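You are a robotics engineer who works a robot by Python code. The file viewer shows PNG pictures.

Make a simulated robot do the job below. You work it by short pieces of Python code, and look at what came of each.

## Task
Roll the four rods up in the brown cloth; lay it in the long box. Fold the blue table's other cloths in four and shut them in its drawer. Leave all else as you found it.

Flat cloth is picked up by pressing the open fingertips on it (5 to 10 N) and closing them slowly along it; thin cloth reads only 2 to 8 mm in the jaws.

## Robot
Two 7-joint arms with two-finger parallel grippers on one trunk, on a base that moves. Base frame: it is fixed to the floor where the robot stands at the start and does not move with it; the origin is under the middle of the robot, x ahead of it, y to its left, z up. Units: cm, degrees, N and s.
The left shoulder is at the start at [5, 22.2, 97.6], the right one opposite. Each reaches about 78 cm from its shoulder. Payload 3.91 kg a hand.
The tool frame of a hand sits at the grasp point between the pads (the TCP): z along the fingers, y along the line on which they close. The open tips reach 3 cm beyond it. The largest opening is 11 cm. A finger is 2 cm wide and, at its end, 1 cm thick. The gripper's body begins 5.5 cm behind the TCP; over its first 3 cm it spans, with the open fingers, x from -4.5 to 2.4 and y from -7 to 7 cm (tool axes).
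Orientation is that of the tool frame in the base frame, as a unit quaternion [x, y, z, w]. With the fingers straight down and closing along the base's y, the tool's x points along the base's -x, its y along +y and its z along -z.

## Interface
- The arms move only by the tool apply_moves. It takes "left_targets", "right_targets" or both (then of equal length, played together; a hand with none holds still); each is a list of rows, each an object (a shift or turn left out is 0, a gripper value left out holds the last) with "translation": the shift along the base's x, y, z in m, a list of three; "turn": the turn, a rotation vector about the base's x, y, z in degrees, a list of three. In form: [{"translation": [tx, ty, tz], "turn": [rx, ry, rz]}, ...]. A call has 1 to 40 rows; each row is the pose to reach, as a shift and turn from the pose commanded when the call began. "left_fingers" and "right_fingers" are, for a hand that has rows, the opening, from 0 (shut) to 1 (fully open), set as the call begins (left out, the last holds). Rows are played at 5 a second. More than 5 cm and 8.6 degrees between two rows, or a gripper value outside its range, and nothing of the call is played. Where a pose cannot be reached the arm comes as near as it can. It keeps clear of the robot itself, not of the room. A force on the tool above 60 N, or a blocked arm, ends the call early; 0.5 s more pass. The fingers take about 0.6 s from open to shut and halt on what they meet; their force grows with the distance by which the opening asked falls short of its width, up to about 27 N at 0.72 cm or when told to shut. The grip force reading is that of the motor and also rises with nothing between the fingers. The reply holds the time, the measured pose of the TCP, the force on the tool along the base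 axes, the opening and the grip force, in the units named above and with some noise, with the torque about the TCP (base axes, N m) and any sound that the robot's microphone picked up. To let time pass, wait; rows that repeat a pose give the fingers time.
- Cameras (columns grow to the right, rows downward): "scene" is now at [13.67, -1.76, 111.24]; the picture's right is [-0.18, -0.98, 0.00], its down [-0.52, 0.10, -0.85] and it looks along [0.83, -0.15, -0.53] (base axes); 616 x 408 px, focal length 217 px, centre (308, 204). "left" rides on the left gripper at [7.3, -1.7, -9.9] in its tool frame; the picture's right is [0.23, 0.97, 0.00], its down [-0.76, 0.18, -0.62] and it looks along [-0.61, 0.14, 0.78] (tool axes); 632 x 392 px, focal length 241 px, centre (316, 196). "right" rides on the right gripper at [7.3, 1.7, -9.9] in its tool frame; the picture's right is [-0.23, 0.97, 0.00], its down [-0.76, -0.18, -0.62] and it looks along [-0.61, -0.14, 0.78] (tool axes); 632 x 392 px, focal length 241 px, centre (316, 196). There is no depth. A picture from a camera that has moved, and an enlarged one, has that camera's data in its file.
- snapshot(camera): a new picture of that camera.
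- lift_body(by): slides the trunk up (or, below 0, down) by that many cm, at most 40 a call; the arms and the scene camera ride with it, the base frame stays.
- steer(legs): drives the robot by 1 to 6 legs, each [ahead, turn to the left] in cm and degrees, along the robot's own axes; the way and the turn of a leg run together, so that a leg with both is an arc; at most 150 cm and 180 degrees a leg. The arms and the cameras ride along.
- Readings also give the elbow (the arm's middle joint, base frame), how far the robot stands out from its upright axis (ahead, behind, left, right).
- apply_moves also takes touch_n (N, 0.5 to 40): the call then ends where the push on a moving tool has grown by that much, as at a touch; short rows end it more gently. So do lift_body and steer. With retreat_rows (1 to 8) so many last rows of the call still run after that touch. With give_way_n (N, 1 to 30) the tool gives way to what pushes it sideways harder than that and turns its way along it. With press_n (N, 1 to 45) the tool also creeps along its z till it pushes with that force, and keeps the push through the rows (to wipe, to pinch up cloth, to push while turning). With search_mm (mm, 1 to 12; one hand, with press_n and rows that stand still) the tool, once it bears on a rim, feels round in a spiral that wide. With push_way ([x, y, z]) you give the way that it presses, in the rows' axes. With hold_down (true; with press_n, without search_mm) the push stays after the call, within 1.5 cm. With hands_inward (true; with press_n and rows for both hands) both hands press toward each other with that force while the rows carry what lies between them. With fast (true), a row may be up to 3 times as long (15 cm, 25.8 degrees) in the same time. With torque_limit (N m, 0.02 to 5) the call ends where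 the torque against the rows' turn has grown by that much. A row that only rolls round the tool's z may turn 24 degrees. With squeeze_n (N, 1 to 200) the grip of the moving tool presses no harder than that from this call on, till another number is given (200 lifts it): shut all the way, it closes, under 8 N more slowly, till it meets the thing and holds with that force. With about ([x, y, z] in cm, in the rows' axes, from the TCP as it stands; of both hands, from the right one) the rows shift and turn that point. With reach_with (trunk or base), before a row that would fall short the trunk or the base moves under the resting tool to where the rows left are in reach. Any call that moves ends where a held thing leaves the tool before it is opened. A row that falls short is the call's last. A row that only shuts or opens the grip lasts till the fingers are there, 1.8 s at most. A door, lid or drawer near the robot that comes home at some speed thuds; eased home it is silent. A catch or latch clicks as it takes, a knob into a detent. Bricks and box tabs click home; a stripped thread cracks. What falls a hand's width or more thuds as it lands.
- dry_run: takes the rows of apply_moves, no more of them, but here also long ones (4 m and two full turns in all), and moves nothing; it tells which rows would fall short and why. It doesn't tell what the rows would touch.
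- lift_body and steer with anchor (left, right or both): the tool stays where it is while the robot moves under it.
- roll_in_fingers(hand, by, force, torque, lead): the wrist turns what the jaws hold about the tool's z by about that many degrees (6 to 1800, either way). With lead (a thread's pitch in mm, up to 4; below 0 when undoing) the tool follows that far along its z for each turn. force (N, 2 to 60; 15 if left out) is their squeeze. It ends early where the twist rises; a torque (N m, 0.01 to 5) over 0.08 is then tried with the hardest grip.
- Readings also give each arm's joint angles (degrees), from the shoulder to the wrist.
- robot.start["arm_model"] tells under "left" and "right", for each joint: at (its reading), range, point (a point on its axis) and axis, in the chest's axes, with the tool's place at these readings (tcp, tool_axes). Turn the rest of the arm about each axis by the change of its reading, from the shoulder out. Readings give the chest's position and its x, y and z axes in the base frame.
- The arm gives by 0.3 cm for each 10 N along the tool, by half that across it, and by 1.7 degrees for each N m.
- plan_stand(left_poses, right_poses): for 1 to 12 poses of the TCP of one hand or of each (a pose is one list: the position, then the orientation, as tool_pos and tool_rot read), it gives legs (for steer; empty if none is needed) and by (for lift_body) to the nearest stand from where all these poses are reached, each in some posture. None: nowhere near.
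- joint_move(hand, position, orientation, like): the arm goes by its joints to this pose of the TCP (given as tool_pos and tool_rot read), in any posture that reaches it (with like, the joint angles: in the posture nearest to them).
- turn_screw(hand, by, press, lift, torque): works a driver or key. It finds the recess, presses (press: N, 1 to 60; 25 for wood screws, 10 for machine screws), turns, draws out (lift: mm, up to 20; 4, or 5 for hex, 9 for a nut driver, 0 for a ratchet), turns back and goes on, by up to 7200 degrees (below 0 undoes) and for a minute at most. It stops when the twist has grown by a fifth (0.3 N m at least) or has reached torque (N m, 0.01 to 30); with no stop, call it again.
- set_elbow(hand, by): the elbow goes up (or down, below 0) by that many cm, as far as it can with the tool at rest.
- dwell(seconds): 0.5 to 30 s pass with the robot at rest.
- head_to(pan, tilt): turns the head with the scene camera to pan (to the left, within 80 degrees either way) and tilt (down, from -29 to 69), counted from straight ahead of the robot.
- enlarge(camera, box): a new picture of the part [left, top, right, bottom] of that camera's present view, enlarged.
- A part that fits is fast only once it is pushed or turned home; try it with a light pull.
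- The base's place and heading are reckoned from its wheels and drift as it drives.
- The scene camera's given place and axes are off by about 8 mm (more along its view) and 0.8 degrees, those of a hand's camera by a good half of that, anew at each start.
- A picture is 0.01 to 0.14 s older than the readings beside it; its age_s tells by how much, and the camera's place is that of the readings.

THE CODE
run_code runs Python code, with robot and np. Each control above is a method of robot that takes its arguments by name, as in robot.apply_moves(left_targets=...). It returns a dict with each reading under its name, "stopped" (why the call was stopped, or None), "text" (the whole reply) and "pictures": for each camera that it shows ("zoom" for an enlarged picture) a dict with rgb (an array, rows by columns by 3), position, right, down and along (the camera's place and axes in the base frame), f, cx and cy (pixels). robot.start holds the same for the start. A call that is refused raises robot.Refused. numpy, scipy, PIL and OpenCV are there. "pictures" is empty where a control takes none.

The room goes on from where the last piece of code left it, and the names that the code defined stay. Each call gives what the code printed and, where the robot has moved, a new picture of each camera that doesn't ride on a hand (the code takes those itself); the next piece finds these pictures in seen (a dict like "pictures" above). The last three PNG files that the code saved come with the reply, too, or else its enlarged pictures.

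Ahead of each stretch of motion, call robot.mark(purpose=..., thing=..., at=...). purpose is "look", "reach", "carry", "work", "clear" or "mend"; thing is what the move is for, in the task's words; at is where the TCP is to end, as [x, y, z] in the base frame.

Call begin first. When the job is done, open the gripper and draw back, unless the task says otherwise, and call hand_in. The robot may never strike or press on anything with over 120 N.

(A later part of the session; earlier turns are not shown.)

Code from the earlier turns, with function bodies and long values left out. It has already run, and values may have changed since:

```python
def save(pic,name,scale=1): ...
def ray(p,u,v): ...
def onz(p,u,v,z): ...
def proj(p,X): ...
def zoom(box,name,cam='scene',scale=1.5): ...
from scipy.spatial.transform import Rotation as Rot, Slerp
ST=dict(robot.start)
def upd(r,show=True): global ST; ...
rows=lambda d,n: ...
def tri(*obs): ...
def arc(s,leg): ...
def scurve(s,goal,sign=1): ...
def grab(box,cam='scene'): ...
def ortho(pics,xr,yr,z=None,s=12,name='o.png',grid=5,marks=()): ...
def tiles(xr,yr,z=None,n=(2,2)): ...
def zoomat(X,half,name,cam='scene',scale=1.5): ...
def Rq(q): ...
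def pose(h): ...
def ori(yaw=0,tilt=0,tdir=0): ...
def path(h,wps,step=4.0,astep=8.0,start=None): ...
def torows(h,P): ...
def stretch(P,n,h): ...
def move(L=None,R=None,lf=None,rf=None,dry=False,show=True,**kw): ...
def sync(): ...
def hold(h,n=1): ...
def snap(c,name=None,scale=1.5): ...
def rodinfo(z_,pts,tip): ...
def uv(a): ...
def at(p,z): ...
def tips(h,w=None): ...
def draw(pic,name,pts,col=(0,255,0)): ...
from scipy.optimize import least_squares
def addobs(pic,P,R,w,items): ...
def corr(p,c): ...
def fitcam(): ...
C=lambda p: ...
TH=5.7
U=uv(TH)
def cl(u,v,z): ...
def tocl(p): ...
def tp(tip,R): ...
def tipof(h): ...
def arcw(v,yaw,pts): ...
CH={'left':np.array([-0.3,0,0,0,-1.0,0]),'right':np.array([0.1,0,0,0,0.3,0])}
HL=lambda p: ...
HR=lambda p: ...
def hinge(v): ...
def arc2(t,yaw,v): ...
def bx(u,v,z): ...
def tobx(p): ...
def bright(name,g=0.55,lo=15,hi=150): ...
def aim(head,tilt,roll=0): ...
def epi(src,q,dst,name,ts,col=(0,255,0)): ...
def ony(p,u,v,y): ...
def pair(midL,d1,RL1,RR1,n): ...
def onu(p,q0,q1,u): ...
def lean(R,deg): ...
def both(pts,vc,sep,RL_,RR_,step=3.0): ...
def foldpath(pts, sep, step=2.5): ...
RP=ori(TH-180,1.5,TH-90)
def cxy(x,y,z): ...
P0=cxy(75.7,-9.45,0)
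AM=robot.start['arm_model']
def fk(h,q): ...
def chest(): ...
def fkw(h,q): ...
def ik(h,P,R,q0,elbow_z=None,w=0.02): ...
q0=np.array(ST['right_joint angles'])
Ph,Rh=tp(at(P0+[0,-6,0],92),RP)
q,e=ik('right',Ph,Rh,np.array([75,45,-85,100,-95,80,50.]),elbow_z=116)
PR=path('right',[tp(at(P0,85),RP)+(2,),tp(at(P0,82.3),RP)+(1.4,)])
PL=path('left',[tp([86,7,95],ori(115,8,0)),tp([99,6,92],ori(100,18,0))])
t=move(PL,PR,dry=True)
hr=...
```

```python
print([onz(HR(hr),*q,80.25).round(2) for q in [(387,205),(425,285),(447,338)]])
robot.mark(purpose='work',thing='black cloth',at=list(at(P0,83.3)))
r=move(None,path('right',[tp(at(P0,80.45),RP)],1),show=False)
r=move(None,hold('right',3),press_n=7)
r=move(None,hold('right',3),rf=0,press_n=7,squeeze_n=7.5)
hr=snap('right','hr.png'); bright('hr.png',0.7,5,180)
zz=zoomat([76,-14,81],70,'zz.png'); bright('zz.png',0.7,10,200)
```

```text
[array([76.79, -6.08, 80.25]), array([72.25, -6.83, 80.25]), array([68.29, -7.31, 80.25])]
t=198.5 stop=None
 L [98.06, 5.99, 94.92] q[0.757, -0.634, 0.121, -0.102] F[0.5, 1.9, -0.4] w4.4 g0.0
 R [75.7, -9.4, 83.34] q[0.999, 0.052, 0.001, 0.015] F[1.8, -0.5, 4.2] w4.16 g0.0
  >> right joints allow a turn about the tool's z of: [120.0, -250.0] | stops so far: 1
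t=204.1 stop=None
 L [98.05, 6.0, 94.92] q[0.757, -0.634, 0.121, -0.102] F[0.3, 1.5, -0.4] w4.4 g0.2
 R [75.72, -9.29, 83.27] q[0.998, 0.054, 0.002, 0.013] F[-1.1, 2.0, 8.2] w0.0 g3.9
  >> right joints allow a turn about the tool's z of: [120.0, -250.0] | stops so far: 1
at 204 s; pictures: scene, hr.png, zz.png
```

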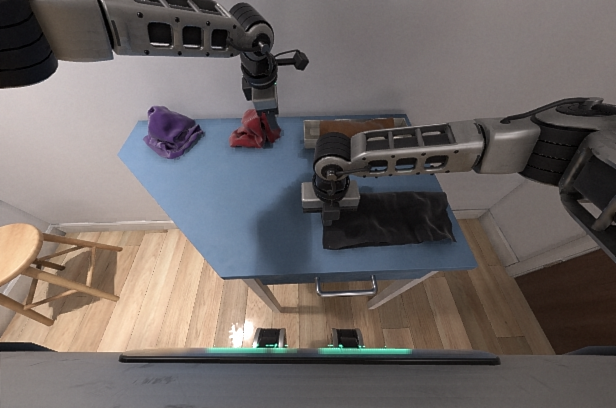

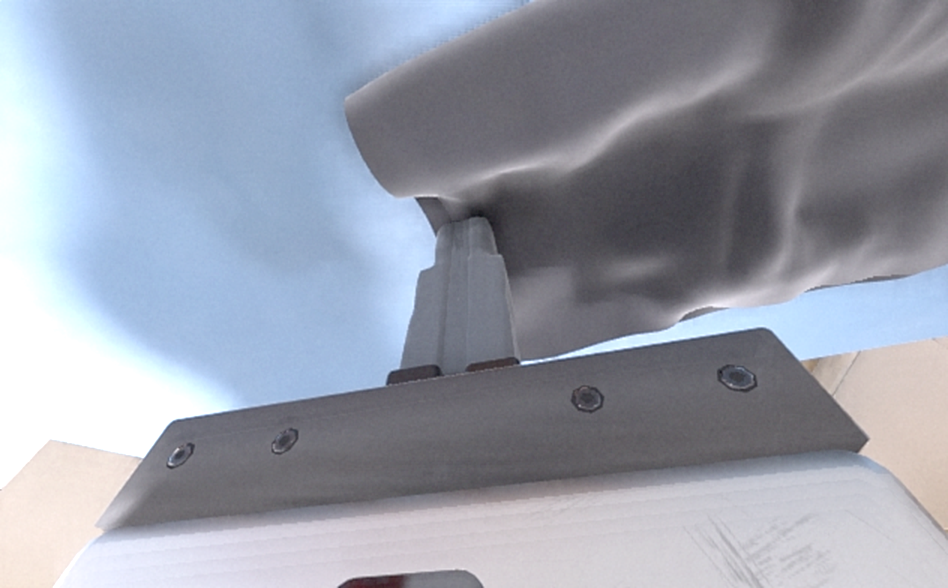

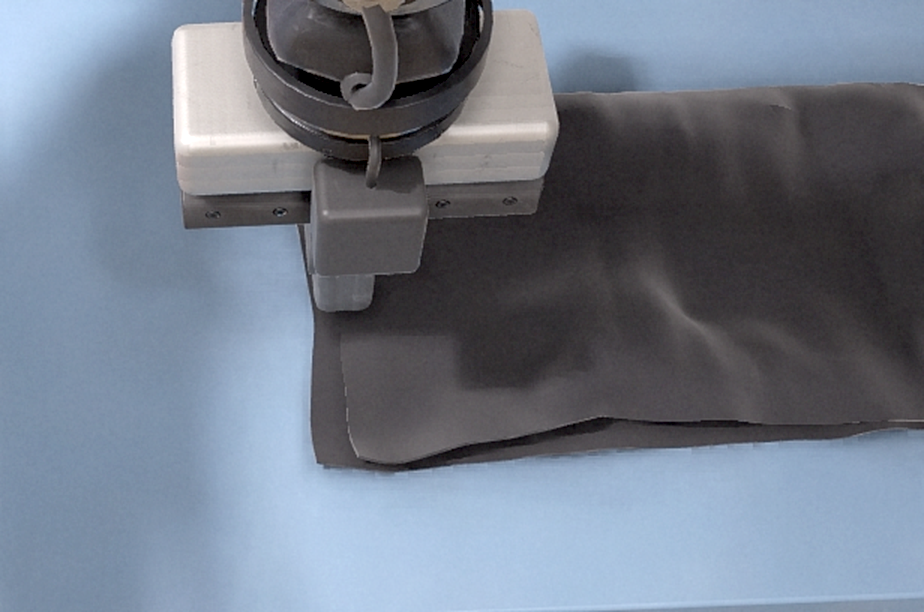

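```python
lo=onz(C(zz),312,340,80.2); top=onz(C(zz),341,340,80.5); print(lo,top)
RP=ori(TH-180)
P1=cxy(75.8,top[1]+0.2-0.8-2.1,0); print(P1)
robot.mark(purpose='mend',thing='black cloth',at=list(at(P1,83.3)))
r=move(None,path('right',[tp(at(P0,83),RP)],1.5),show=False)
r=move(None,path('right',[tp(at(P1,83.2),RP)+(1.0,),tp(at(P1,80.45),RP)+(1.0,)]),rf=0.37,squeeze_n=200,show=False)
r=move(None,hold('right',3),press_n=8)
r=move(None,hold('right',3),rf=0,press_n=8,squeeze_n=14)
hr=snap('right','hr.png'); bright('hr.png',0.7,5,180)
zz=zoomat([76,-14,81],70,'zz.png'); bright('zz.png',0.7,10,200)
```

```text
[73.53180416 -8.39503799 80.2       ] [73.45469386 -9.43176914 80.5       ]
[ 75.8        -12.13176914   0.        ]
t=207.2 stop=None
 L [98.05, 5.99, 94.92] q[0.757, -0.634, 0.121, -0.102] F[0.7, 1.6, -0.3] w4.4 g0.1
 R [75.83, -12.23, 83.26] q[0.999, 0.048, -0.001, -0.001] F[1.7, 0.0, 7.5] w4.0 g0.1
  >> right joints allow a turn about the tool's z of: [120.0, -250.0] | stops so far: 1
t=210.0 stop=None
 L [98.06, 5.99, 94.92] q[0.757, -0.634, 0.121, -0.102] F[0.7, 1.6, -0.3] w4.4 g0.1
 R [75.82, -12.19, 83.25] q[0.999, 0.048, 0.002, 0.002] F[3.3, 0.8, 8.7] w0.24 g14.5
  >> right joints allow a turn about the tool's z of: [120.0, -250.0] | stops so far: 1
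at 210 s; pictures: scene, hr.png, zz.png
```

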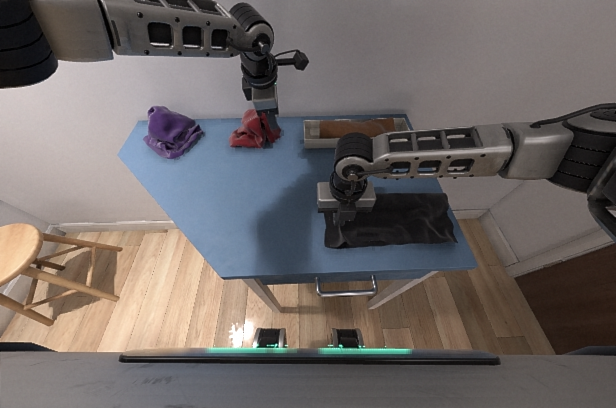

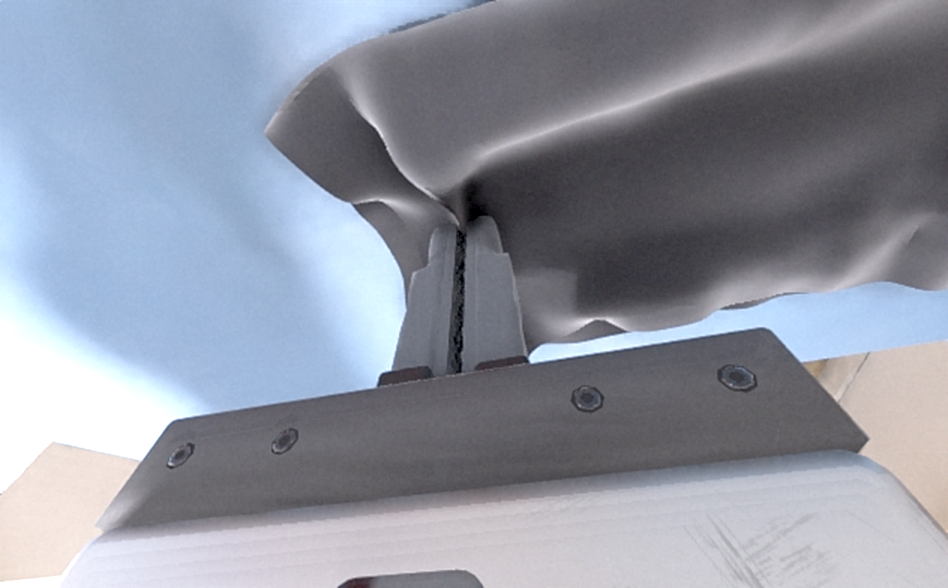

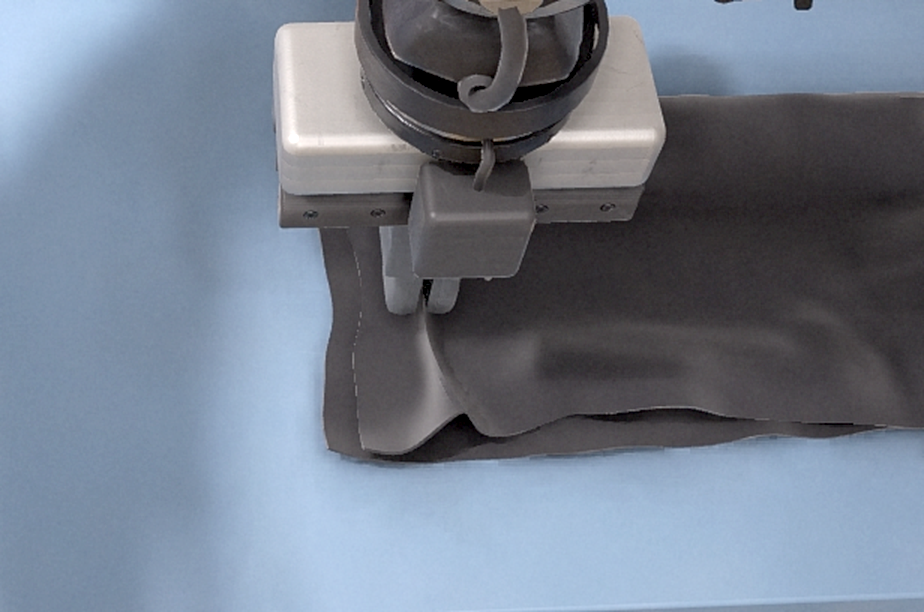

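```python
robot.mark(purpose='work',thing='black cloth',at=list(at(P1,87.3)))
r=move(None,path('right',[tp(at(P1+[0,-0.6,0],84.3),RP)],1.3),rf=0,squeeze_n=25)
hr=snap('right','hr.png'); bright('hr.png',0.7,5,180)
zz=zoomat([76,-14,81],70,'zz.png'); bright('zz.png',0.7,10,200)
```

```text
t=211.2 stop=None
 L [98.08, 5.99, 94.91] q[0.757, -0.634, 0.121, -0.102] F[0.5, 1.7, -0.5] w4.4 g0.0
 R [75.78, -12.82, 87.01] q[0.999, 0.048, -0.003, 0.002] F[1.4, 1.1, 0.4] w0.2 g26.9
  >> right joints allow a turn about the tool's z of: [110.0, -250.0] | stops so far: 1
at 211 s; pictures: scene, hr.png, zz.png
```

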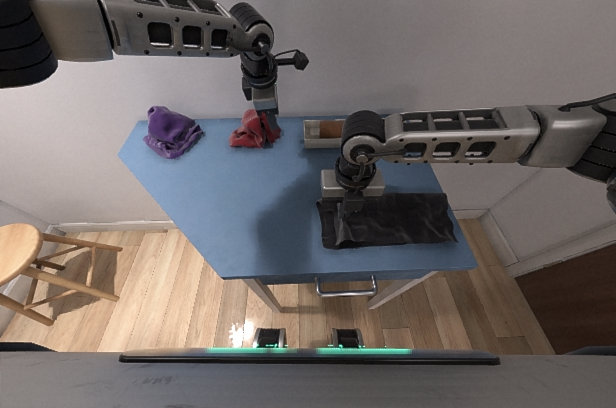

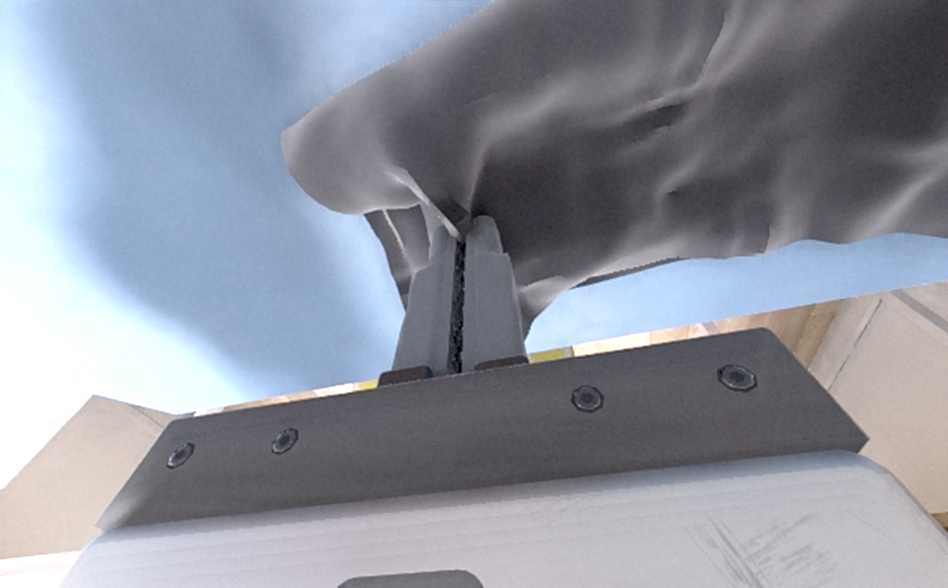

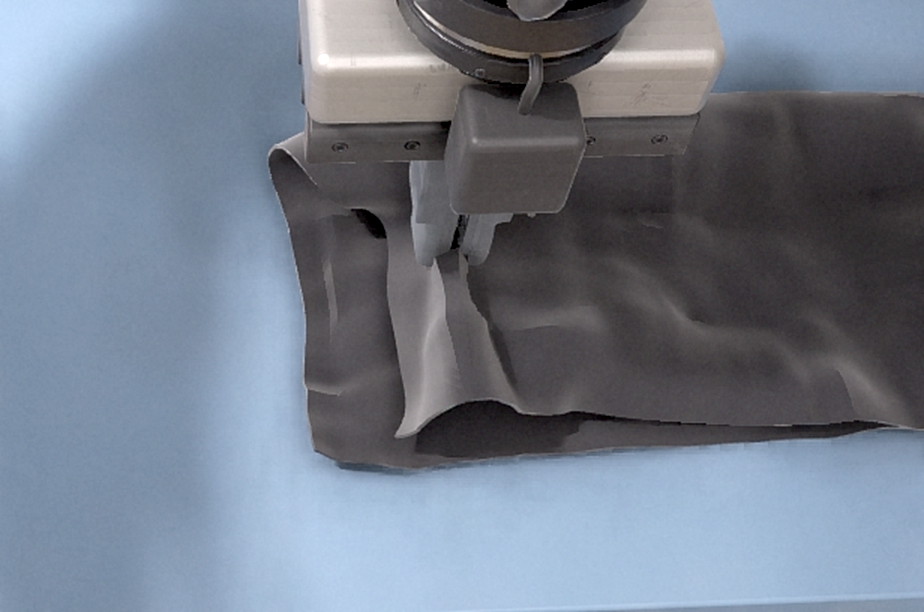

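```python
robot.mark(purpose='mend',thing='black cloth',at=list(at(P1+[0,1,0],84)))
r=move(None,path('right',[tp(at(P1+[0,0.9,0],80.9),RP)],1.3),show=False)
r=move(None,hold('right',2),rf=0.3,squeeze_n=200,show=False)
RD_=ori(TH-90)
PR=path('right',[tp(at(P1+[0,0.9,0],85),RP)+(2,),tp(cl(10.5,-26,87),ori(TH-135)),tp(cl(10.5,-33,85),RD_)])
t=move(None,PR,dry=True)
if 'every row' in t:
    r=move(None,PR[:3],show=False)
    r=move(None,PR[3:],rf=0.65)
    hr=snap('right','hr.png'); bright('hr.png',0.7,5,180)
    T=[C(p) for p in tiles((60,95),(-45,0),n=(2,1))]
    ortho(T,(60,95),(-45,0),z=80.5,s=24); bright('o.png',0.7,10,200)
```

```text
dry 15 rows: every row is in reach
t=216.9 stop=None
 L [98.08, 5.99, 94.89] q[0.757, -0.634, 0.121, -0.102] F[0.3, 2.4, -0.7] w4.4 g0.1
 R [79.81, -35.0, 87.66] q[0.67, 0.743, -0.002, 0.003] F[2.0, 0.9, 1.5] w7.12 g0.2
  >> right joints allow a turn about the tool's z of: [220.0, -120.0] | stops so far: 1
at 217 s; pictures: scene, hr.png, o.png
```

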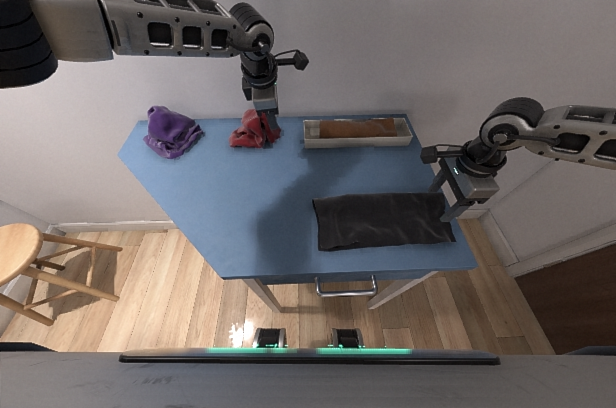

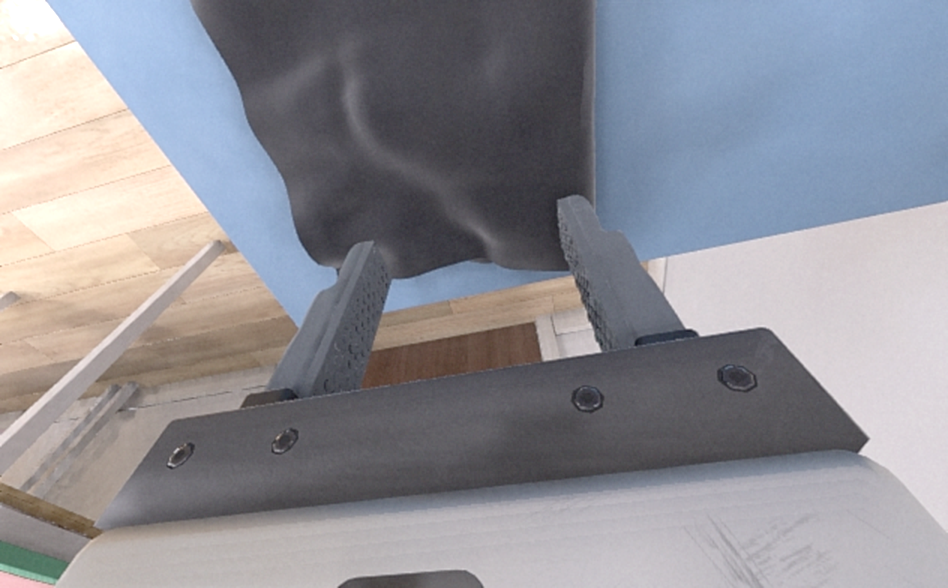

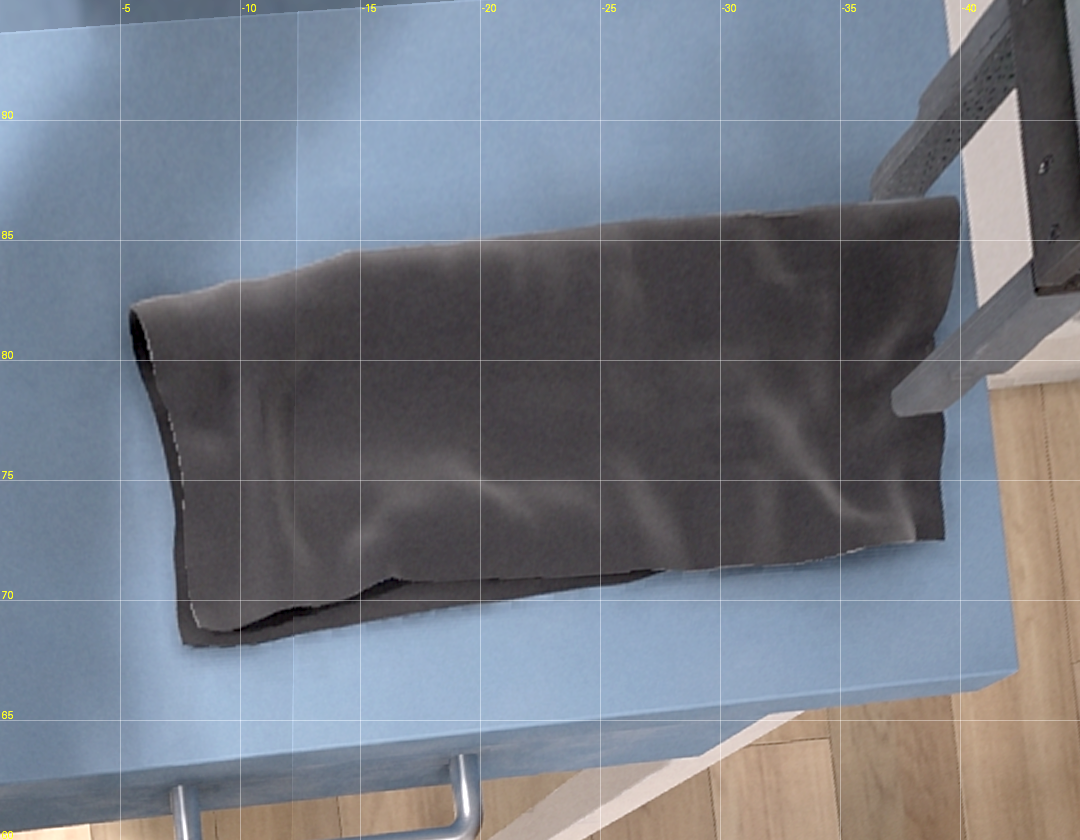

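```python
robot.mark(purpose='work',thing='black cloth',at=list(cl(10.5,-37.6,83.3)))
r=move(None,path('right',[tp(cl(10.5,-31.5,80.45),RD_)],1.4),show=False)
r=move(None,hold('right',2)+path('right',[tp(cl(10.5,-37.6,80.45),RD_)],0.9),press_n=4)
RG=aim(TH+90,60,0)*Rot.from_euler('z',90,degrees=True)
print(RG.as_matrix().round(2))
r=move(None,path('right',[tp(cl(10.5,-37.6,83.5),RD_)+(1.5,),tp(cl(10.5,-42,87),RD_)+(3,)]))
hr=snap('right','hr.png'); bright('hr.png',0.7,5,180)
T=[C(p) for p in tiles((60,95),(-50,0),n=(2,1))]
ortho(T,(60,95),(-50,-5),z=80.5,s=24); bright('o.png',0.7,10,200)
```

```text
t=220.3 stop=None
 L [98.06, 6.01, 94.91] q[0.757, -0.634, 0.121, -0.102] F[0.5, 2.4, -0.8] w4.4 g0.0
 R [80.29, -39.5, 83.26] q[0.671, 0.741, -0.001, 0.003] F[0.1, 1.6, 4.4] w7.12 g0.0
  >> right joints allow a turn about the tool's z of: [220.0, -110.0] | stops so far: 1
[[ 1.    0.05 -0.09]
 [ 0.1  -0.5   0.86]
 [-0.   -0.87 -0.5 ]]
t=221.7 stop=None
 L [98.08, 5.99, 94.9] q[0.757, -0.634, 0.121, -0.102] F[0.3, 2.6, -0.6] w4.4 g0.1
 R [80.7, -43.92, 89.86] q[0.671, 0.741, 0.002, 0.0] F[2.5, 1.3, 0.3] w7.12 g0.1
  >> right joints allow a turn about the tool's z of: [230.0, -100.0] | stops so far: 1
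at 222 s; pictures: scene, hr.png, o.png
```

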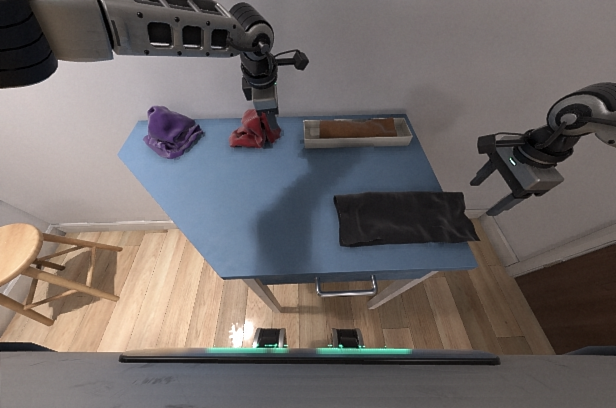

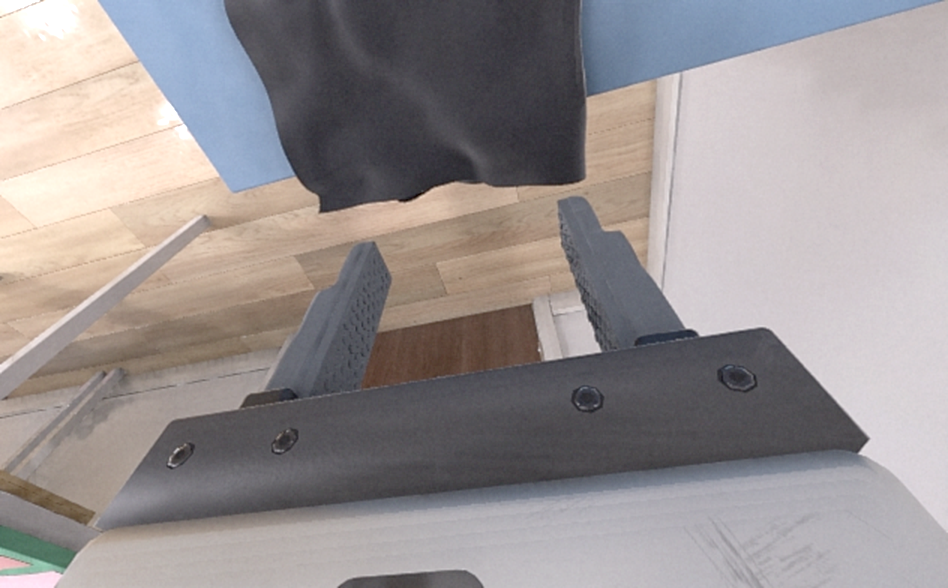

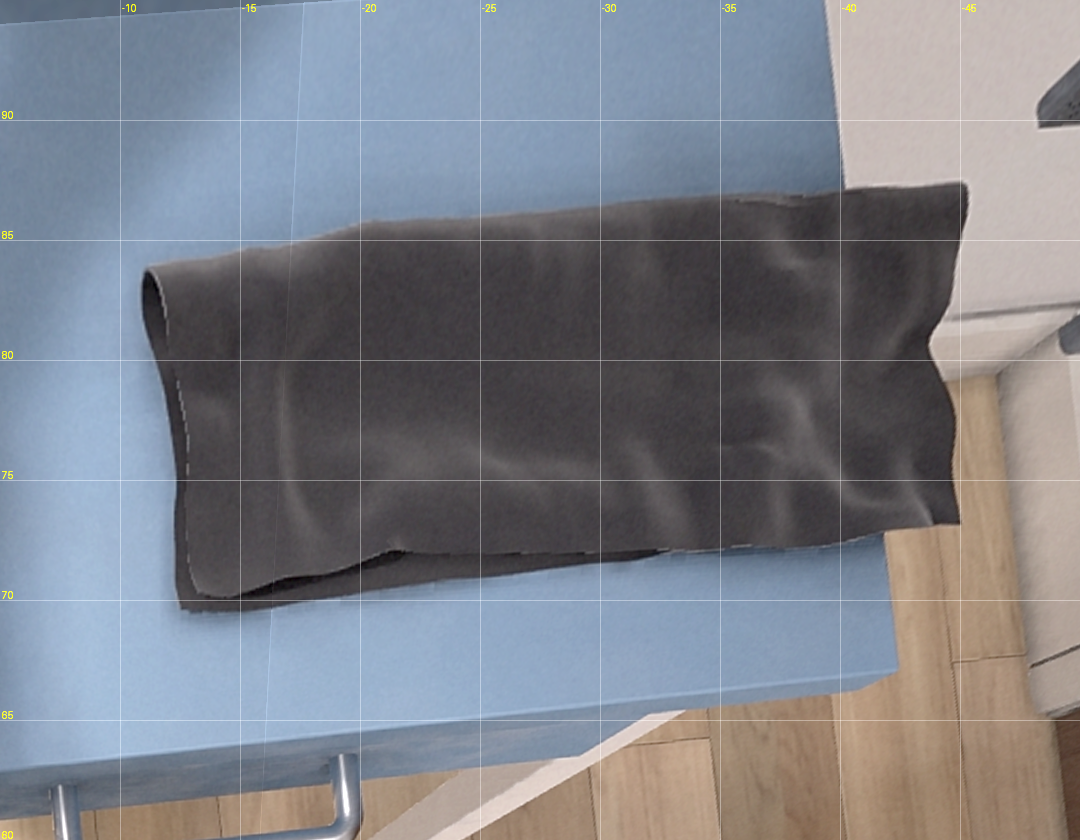

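```python
def side(t): # closing in the v-z plane, camera on the far side; t>0: fingers point left
    return Rot.from_rotvec(U*np.radians(t))*ori(TH-180)
G=cxy(79.3,-41.45,80.3); g=tocl(G); print(g)
PR=path('right',[tp(cl(g[0],g[1]-6,86),side(30)),tp(cl(g[0],g[1]-3.5,81),side(50))+(2.5,),tp(G,side(52))+(1.2,)])
t=move(None,PR,dry=True)
fold2=[(g[1]+0.8,83,44),(g[1]+3.2,87,32),(g[1]+7.5,90.3,18),(g[1]+13,91.5,3),(g[1]+18.5,90.3,-10),(g[1]+23,87,-22),(g[1]+25.8,83.5,-32)]
move(None,PR+path('right',[tp(cl(g[0],v,z),side(a))+(3,) for v,z,a in fold2],start=PR[-1]),dry=True)
if 'every row' in t:
    robot.mark(purpose='reach',thing='black cloth',at=list(PR[-1][0]))
    r=move(None,PR,rf=0.62)
    hr=snap('right','hr.png'); bright('hr.png',0.7,5,180)
```

```text
[  9.28 -39.47  80.3 ]
dry 18 rows: every row is in reach
dry 36 rows: every row is in reach
t=225.7 stop=None
 L [98.07, 6.0, 94.9] q[0.757, -0.634, 0.121, -0.102] F[0.1, 2.8, -0.7] w4.4 g0.1
 R [79.48, -43.81, 82.08] q[0.898, 0.044, -0.023, -0.437] F[0.0, 0.7, 0.1] w6.8 g0.1
  >> right joints allow a turn about the tool's z of: [220.0, -140.0] | stops so far: 1
at 226 s; pictures: scene, hr.png
```

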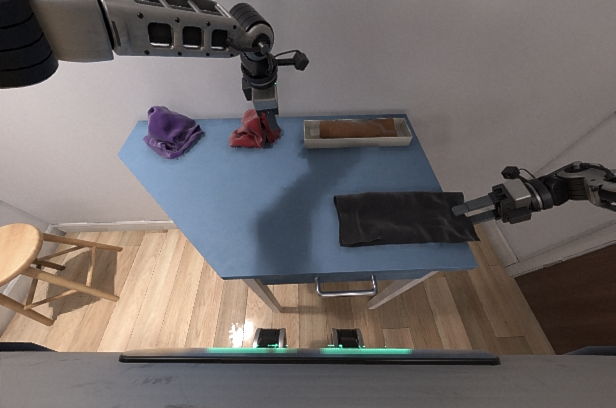

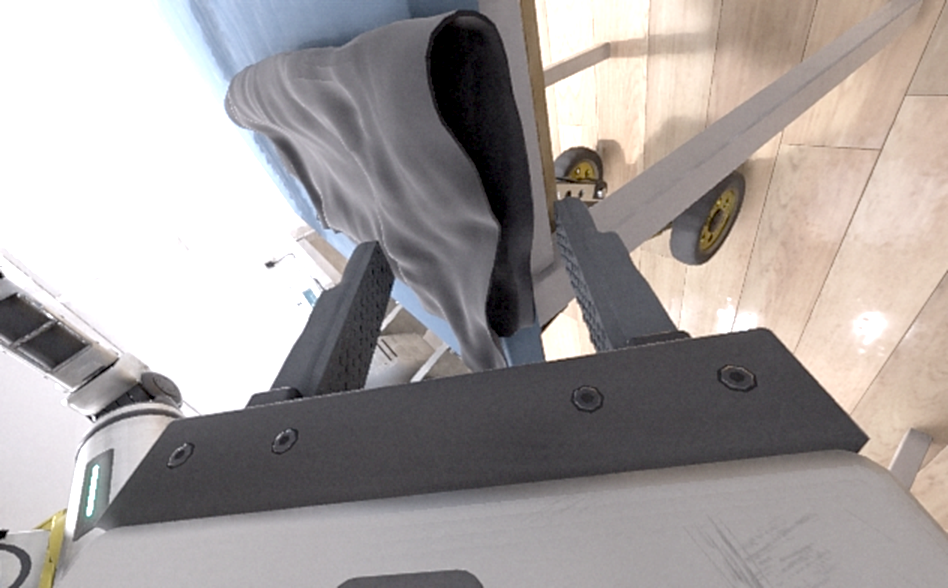

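```python
r=move(None,hold('right',3),rf=0,squeeze_n=200)
hr=snap('right','hr0.png'); bright('hr0.png',0.7,5,180)
if r['right_width']>0.15:
    PR=path('right',[tp(cl(g[0],v,z),side(a))+(2.5,) for v,z,a in fold2])
    robot.mark(purpose='work',thing='black cloth',at=list(PR[-1][0]))
    r=move(None,PR)
    hr=snap('right','hr.png'); bright('hr.png',0.7,5,180)
    T=[C(p) for p in tiles((60,95),(-40,0),n=(2,1))]
    ortho(T,(60,95),(-42,3),z=80.5,s=24); bright('o.png',0.7,10,200)
```

```text
t=226.9 stop=None
 L [98.07, 5.99, 94.9] q[0.757, -0.634, 0.121, -0.102] F[0.1, 2.7, -0.6] w4.4 g0.1
 R [79.48, -43.84, 82.1] q[0.898, 0.044, -0.023, -0.438] F[0.7, 0.4, 1.5] w0.32 g26.5
  >> right joints allow a turn about the tool's z of: [220.0, -140.0] | stops so far: 1
t=231.2 stop=None
 L [98.08, 5.96, 94.91] q[0.757, -0.634, 0.121, -0.102] F[0.0, 2.9, -0.6] w4.4 g0.0
 R [76.54, -14.25, 85.88] q[0.96, 0.047, 0.014, 0.276] F[1.5, 1.1, -1.2] w0.32 g27.0
  >> right joints allow a turn about the tool's z of: [90.0, -260.0] | stops so far: 1
at 231 s; pictures: scene, hr0.png, hr.png, o.png
```

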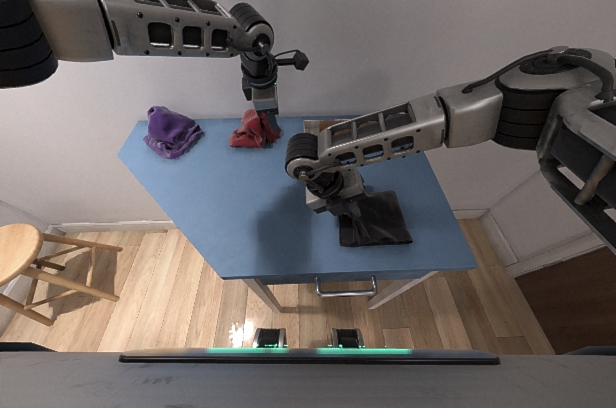

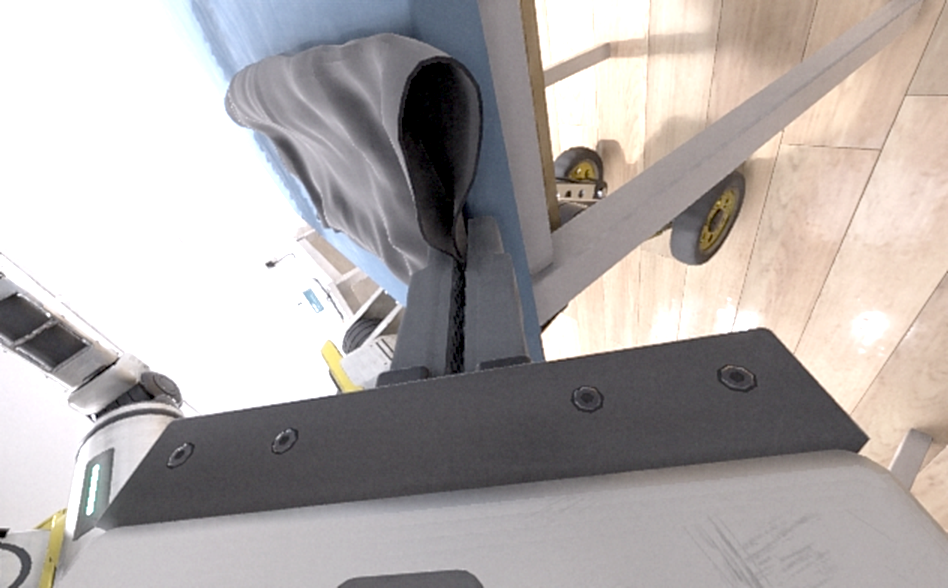

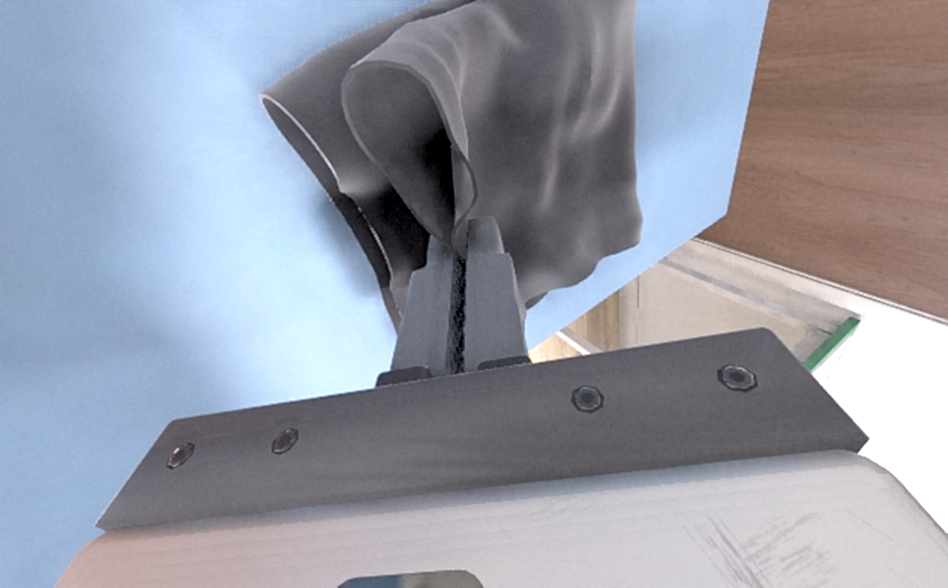

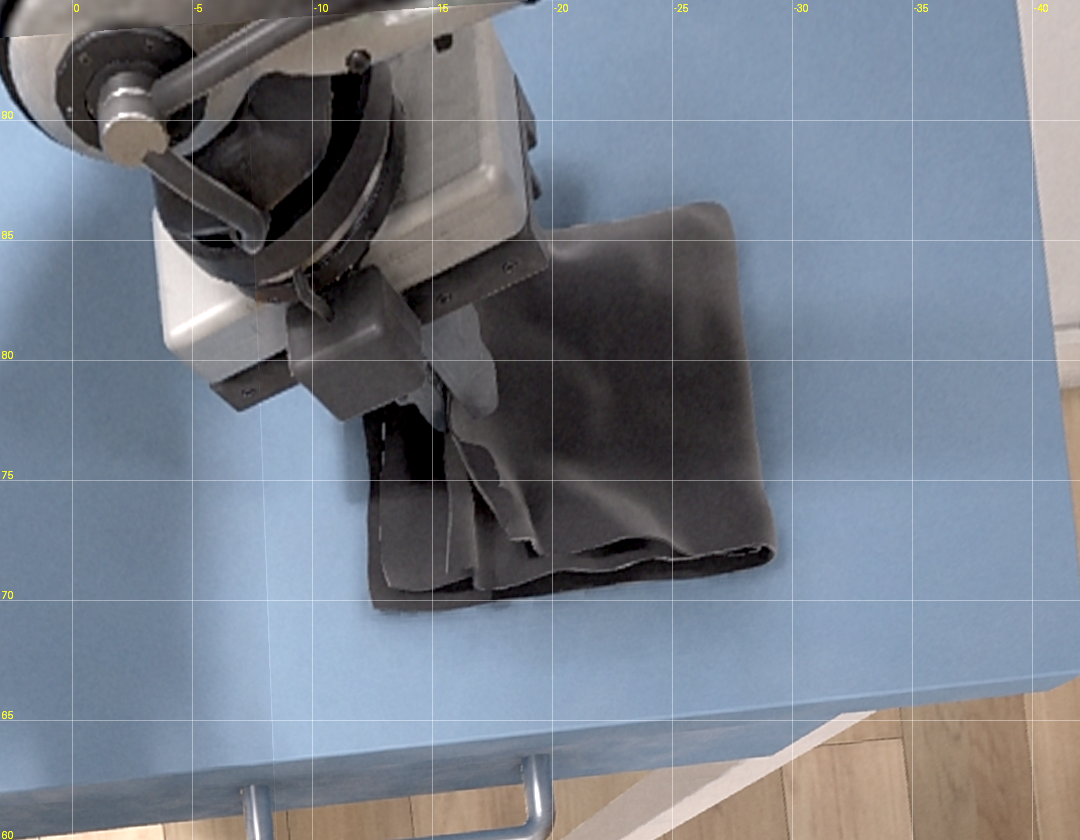

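```python
v1=g[1]+27.2
PR=path('right',[tp(cl(g[0]-0.3,v1,82.0),side(-44))+(1,)])
PR2=path('right',[tp(cl(g[0]-0.3,v1+3.6,82.9),side(-44))+(1.2,),tp(cl(g[0],v1+4,87),side(-25)),tp(cl(g[0],v1-6,90),side(0))],start=PR[-1])
t=move(None,PR+PR2,dry=True)
if 'every row' in t:
    r=move(None,PR)
    robot.mark(purpose='clear',thing='black cloth',at=list(PR2[-1][0]))
    r=move(None,hold('right',2),rf=0.13,show=False)
    r=move(None,PR2)
    hr=snap('right','hr.png'); bright('hr.png',0.7,5,180)
    T=[C(p) for p in tiles((60,95),(-40,0),n=(2,1))]
    ortho(T,(60,95),(-42,3),z=80.8,s=24); bright('o.png',0.7,10,200)
```

```text
dry 14 rows: every row is in reach
t=232.4 stop=None
 L [98.09, 5.97, 94.91] q[0.757, -0.634, 0.121, -0.102] F[0.4, 2.3, -0.7] w4.4 g0.1
 R [76.11, -12.41, 84.1] q[0.926, 0.044, 0.019, 0.375] F[0.3, 1.5, 0.2] w0.32 g26.9
  >> right joints allow a turn about the tool's z of: [80.0, -260.0] | stops so far: 1
t=235.8 stop=None
 L [98.07, 6.04, 94.88] q[0.757, -0.634, 0.121, -0.102] F[0.3, 1.7, 0.4] w4.4 g0.1
 R [77.16, -20.41, 92.9] q[0.999, 0.051, 0.002, -0.002] F[0.7, 1.6, 2.0] w1.4 g0.1
  >> right joints allow a turn about the tool's z of: [100.0, -240.0] | stops so far: 1
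at 236 s; pictures: scene, hr.png, o.png
```

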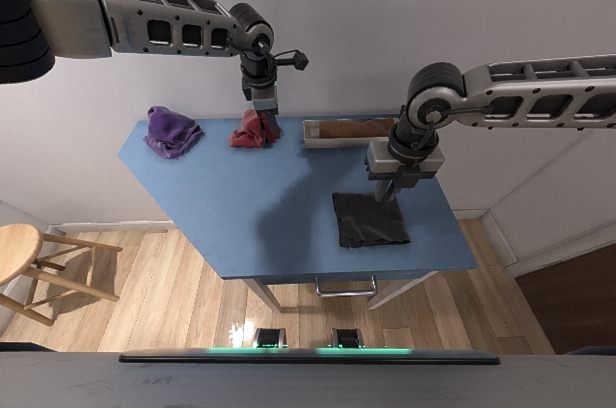

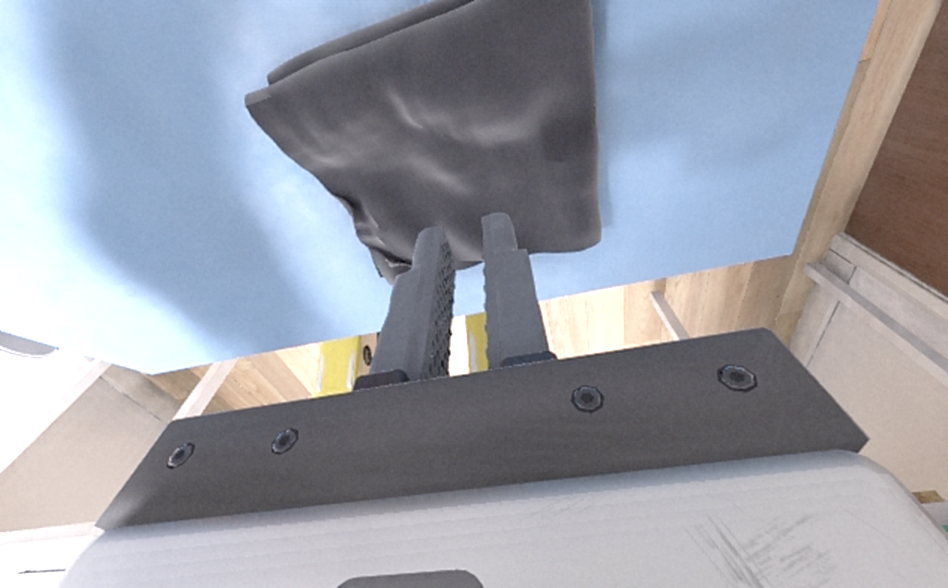

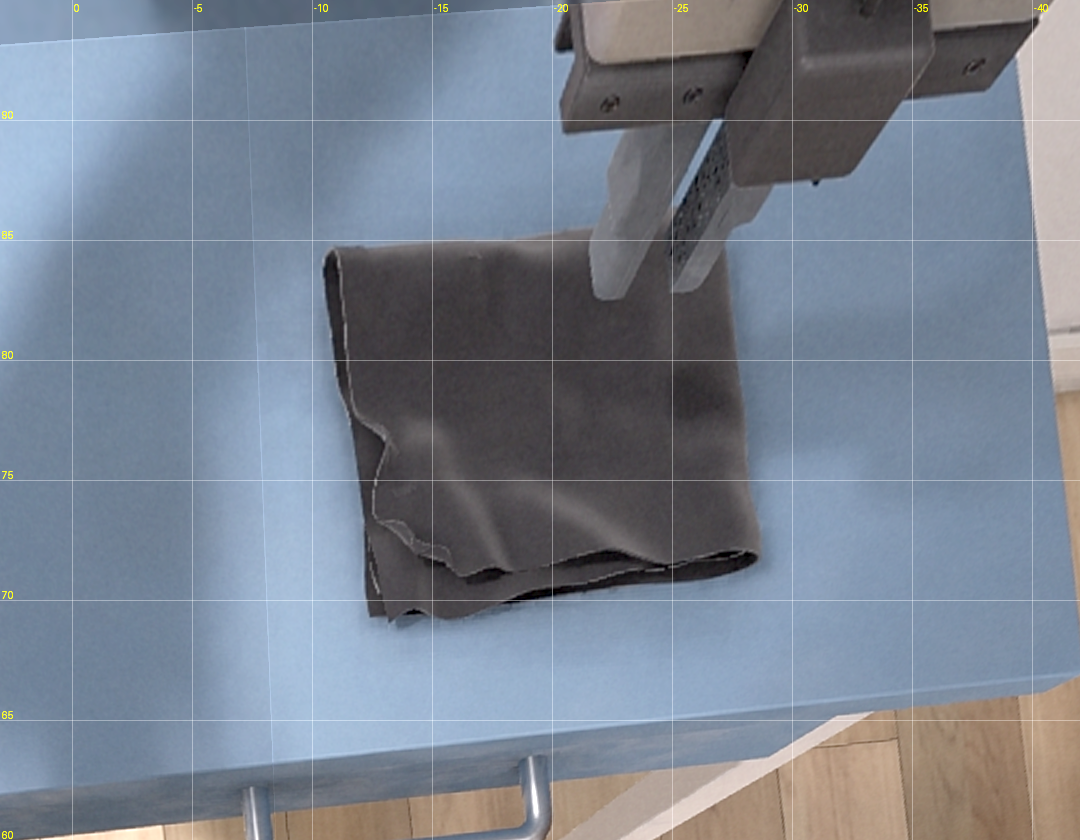

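```python
k1=zoomat([72,-15,81],26,'k1.png'); bright('k1.png',0.7,20,150)
k2=zoom([215,120,305,200],'k2.png','right'); bright('k2.png',0.8,20,150)
k3=zoomat([106,13,83],30,'k3.png')
```

```text
at 236 s; pictures: k1.png, k2.png, k3.png
```

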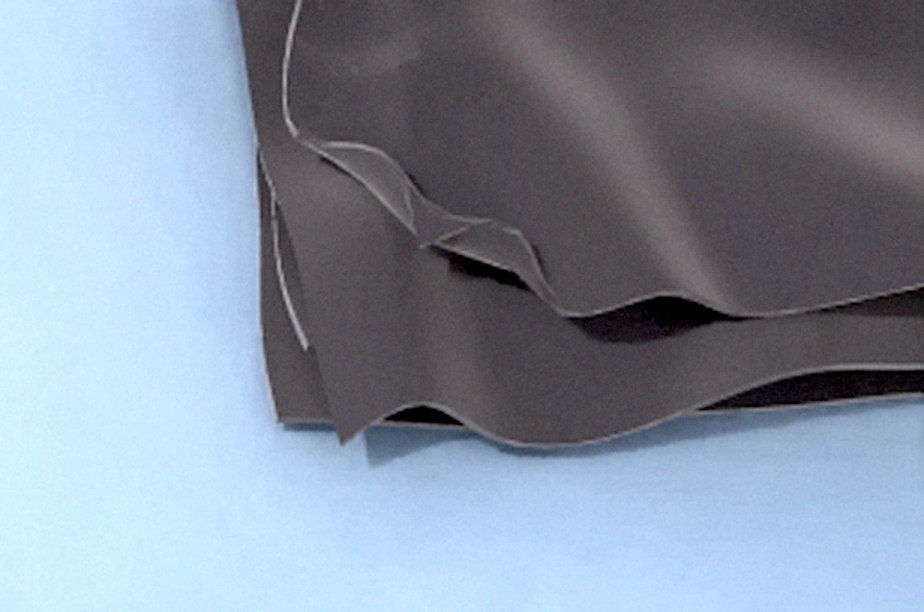

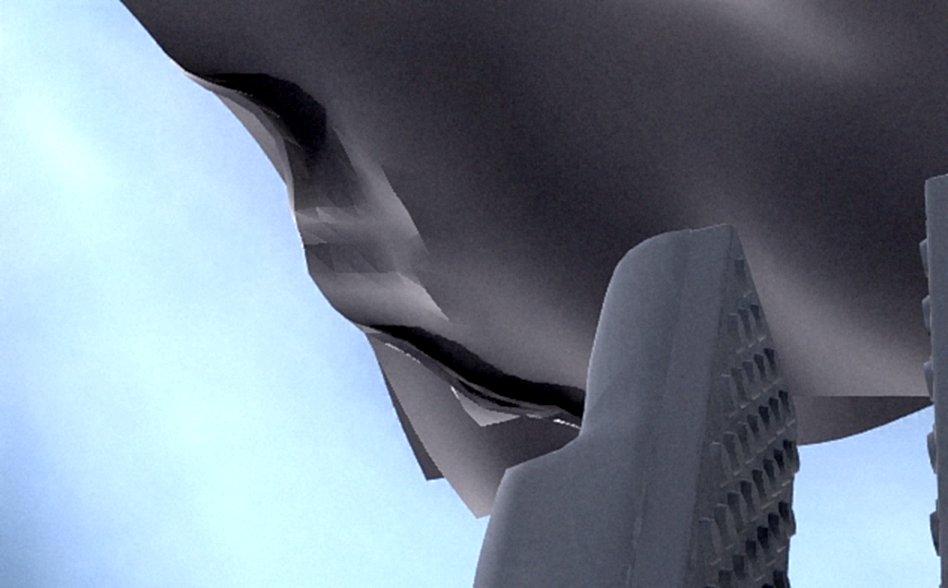

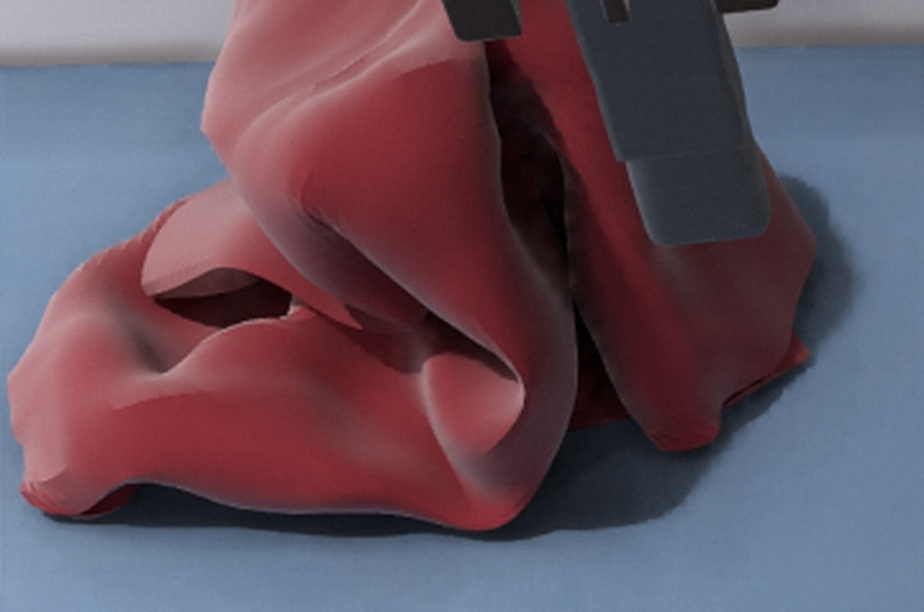

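```python
Rs=ori(TH-180)
PR=path('right',[tp(cxy(75.3,-17.8,83.5),Rs),tp(cxy(74.6,-17,81.5),Rs)+(1.2,),tp(cxy(72.3,-14.7,81.0),Rs)+(0.8,),tp(cxy(69.8,-12.5,80.9),Rs)+(0.8,),tp(cxy(69.5,-12.2,83.5),Rs)+(1.3,),tp(cl(9.7,-17,85),Rs)])
robot.mark(purpose='work',thing='black cloth',at=[69.8,-12.5,83.9])
r=move(None,PR,rf=0.03)
k1=zoomat([74,-17,81],45,'k1.png'); bright('k1.png',0.7,20,170)
hr=snap('right','hr.png'); bright('hr.png',0.7,5,180)
```

```text
t=240.2 stop=None
 L [98.07, 6.04, 94.89] q[0.757, -0.634, 0.121, -0.102] F[0.3, 1.9, -0.2] w4.4 g0.0
 R [77.49, -19.13, 87.93] q[0.999, 0.051, -0.001, -0.002] F[0.9, -0.4, 0.3] w0.4 g0.0
  >> right joints allow a turn about the tool's z of: [100.0, -240.0] | stops so far: 1
at 240 s; pictures: scene, k1.png, hr.png
```

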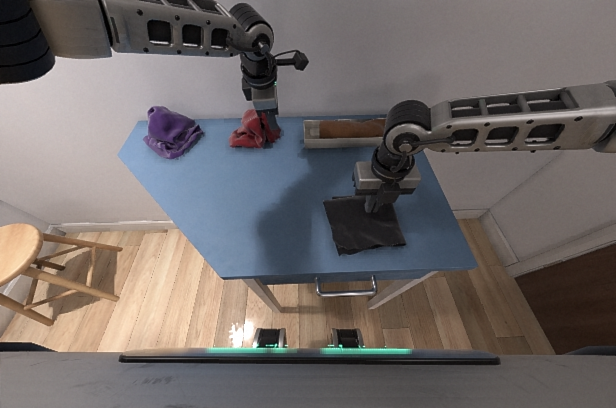

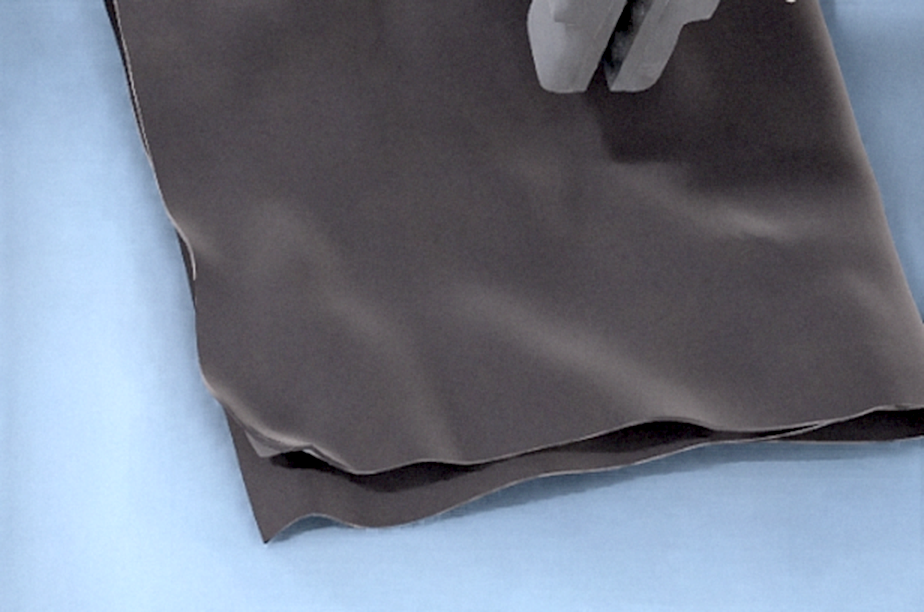

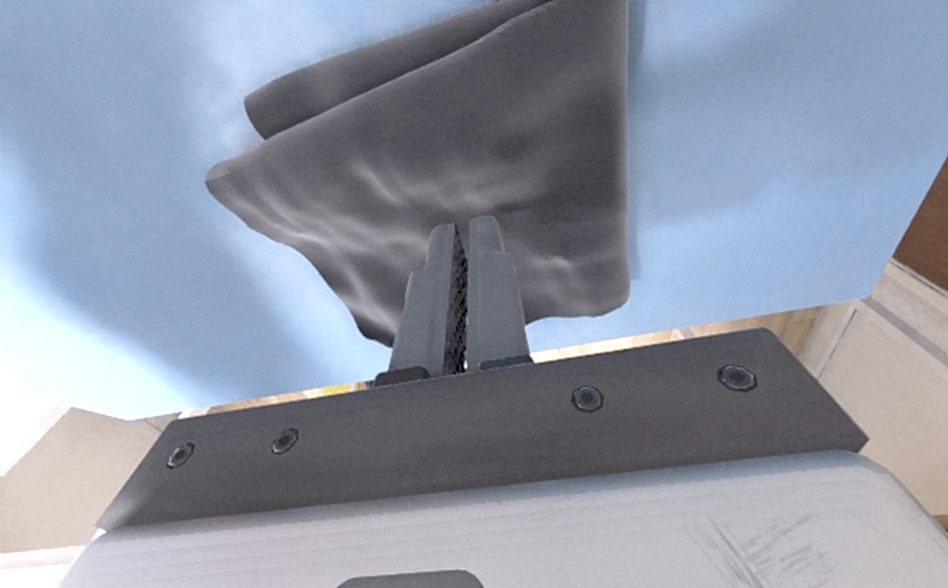

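```python
def hortho(h,xr,yr,z,name,s=30):
    p=robot.snapshot(camera=h)['pictures'][h]; p=corr(p,CH[h]); return ortho([p],xr,yr,z=z,s=s,name=name)
T=[C(p) for p in tiles((62,92),(-32,-2),n=(1,1))]
ortho(T,(62,92),(-32,-2),z=80.9,s=28); bright('o.png',0.7,10,200)
hortho('right',(62,92),(-32,-2),80.9,'o2.png',28); bright('o2.png',0.7,10,200)
```

```text
at 240 s; pictures: o.png, o2.png
```

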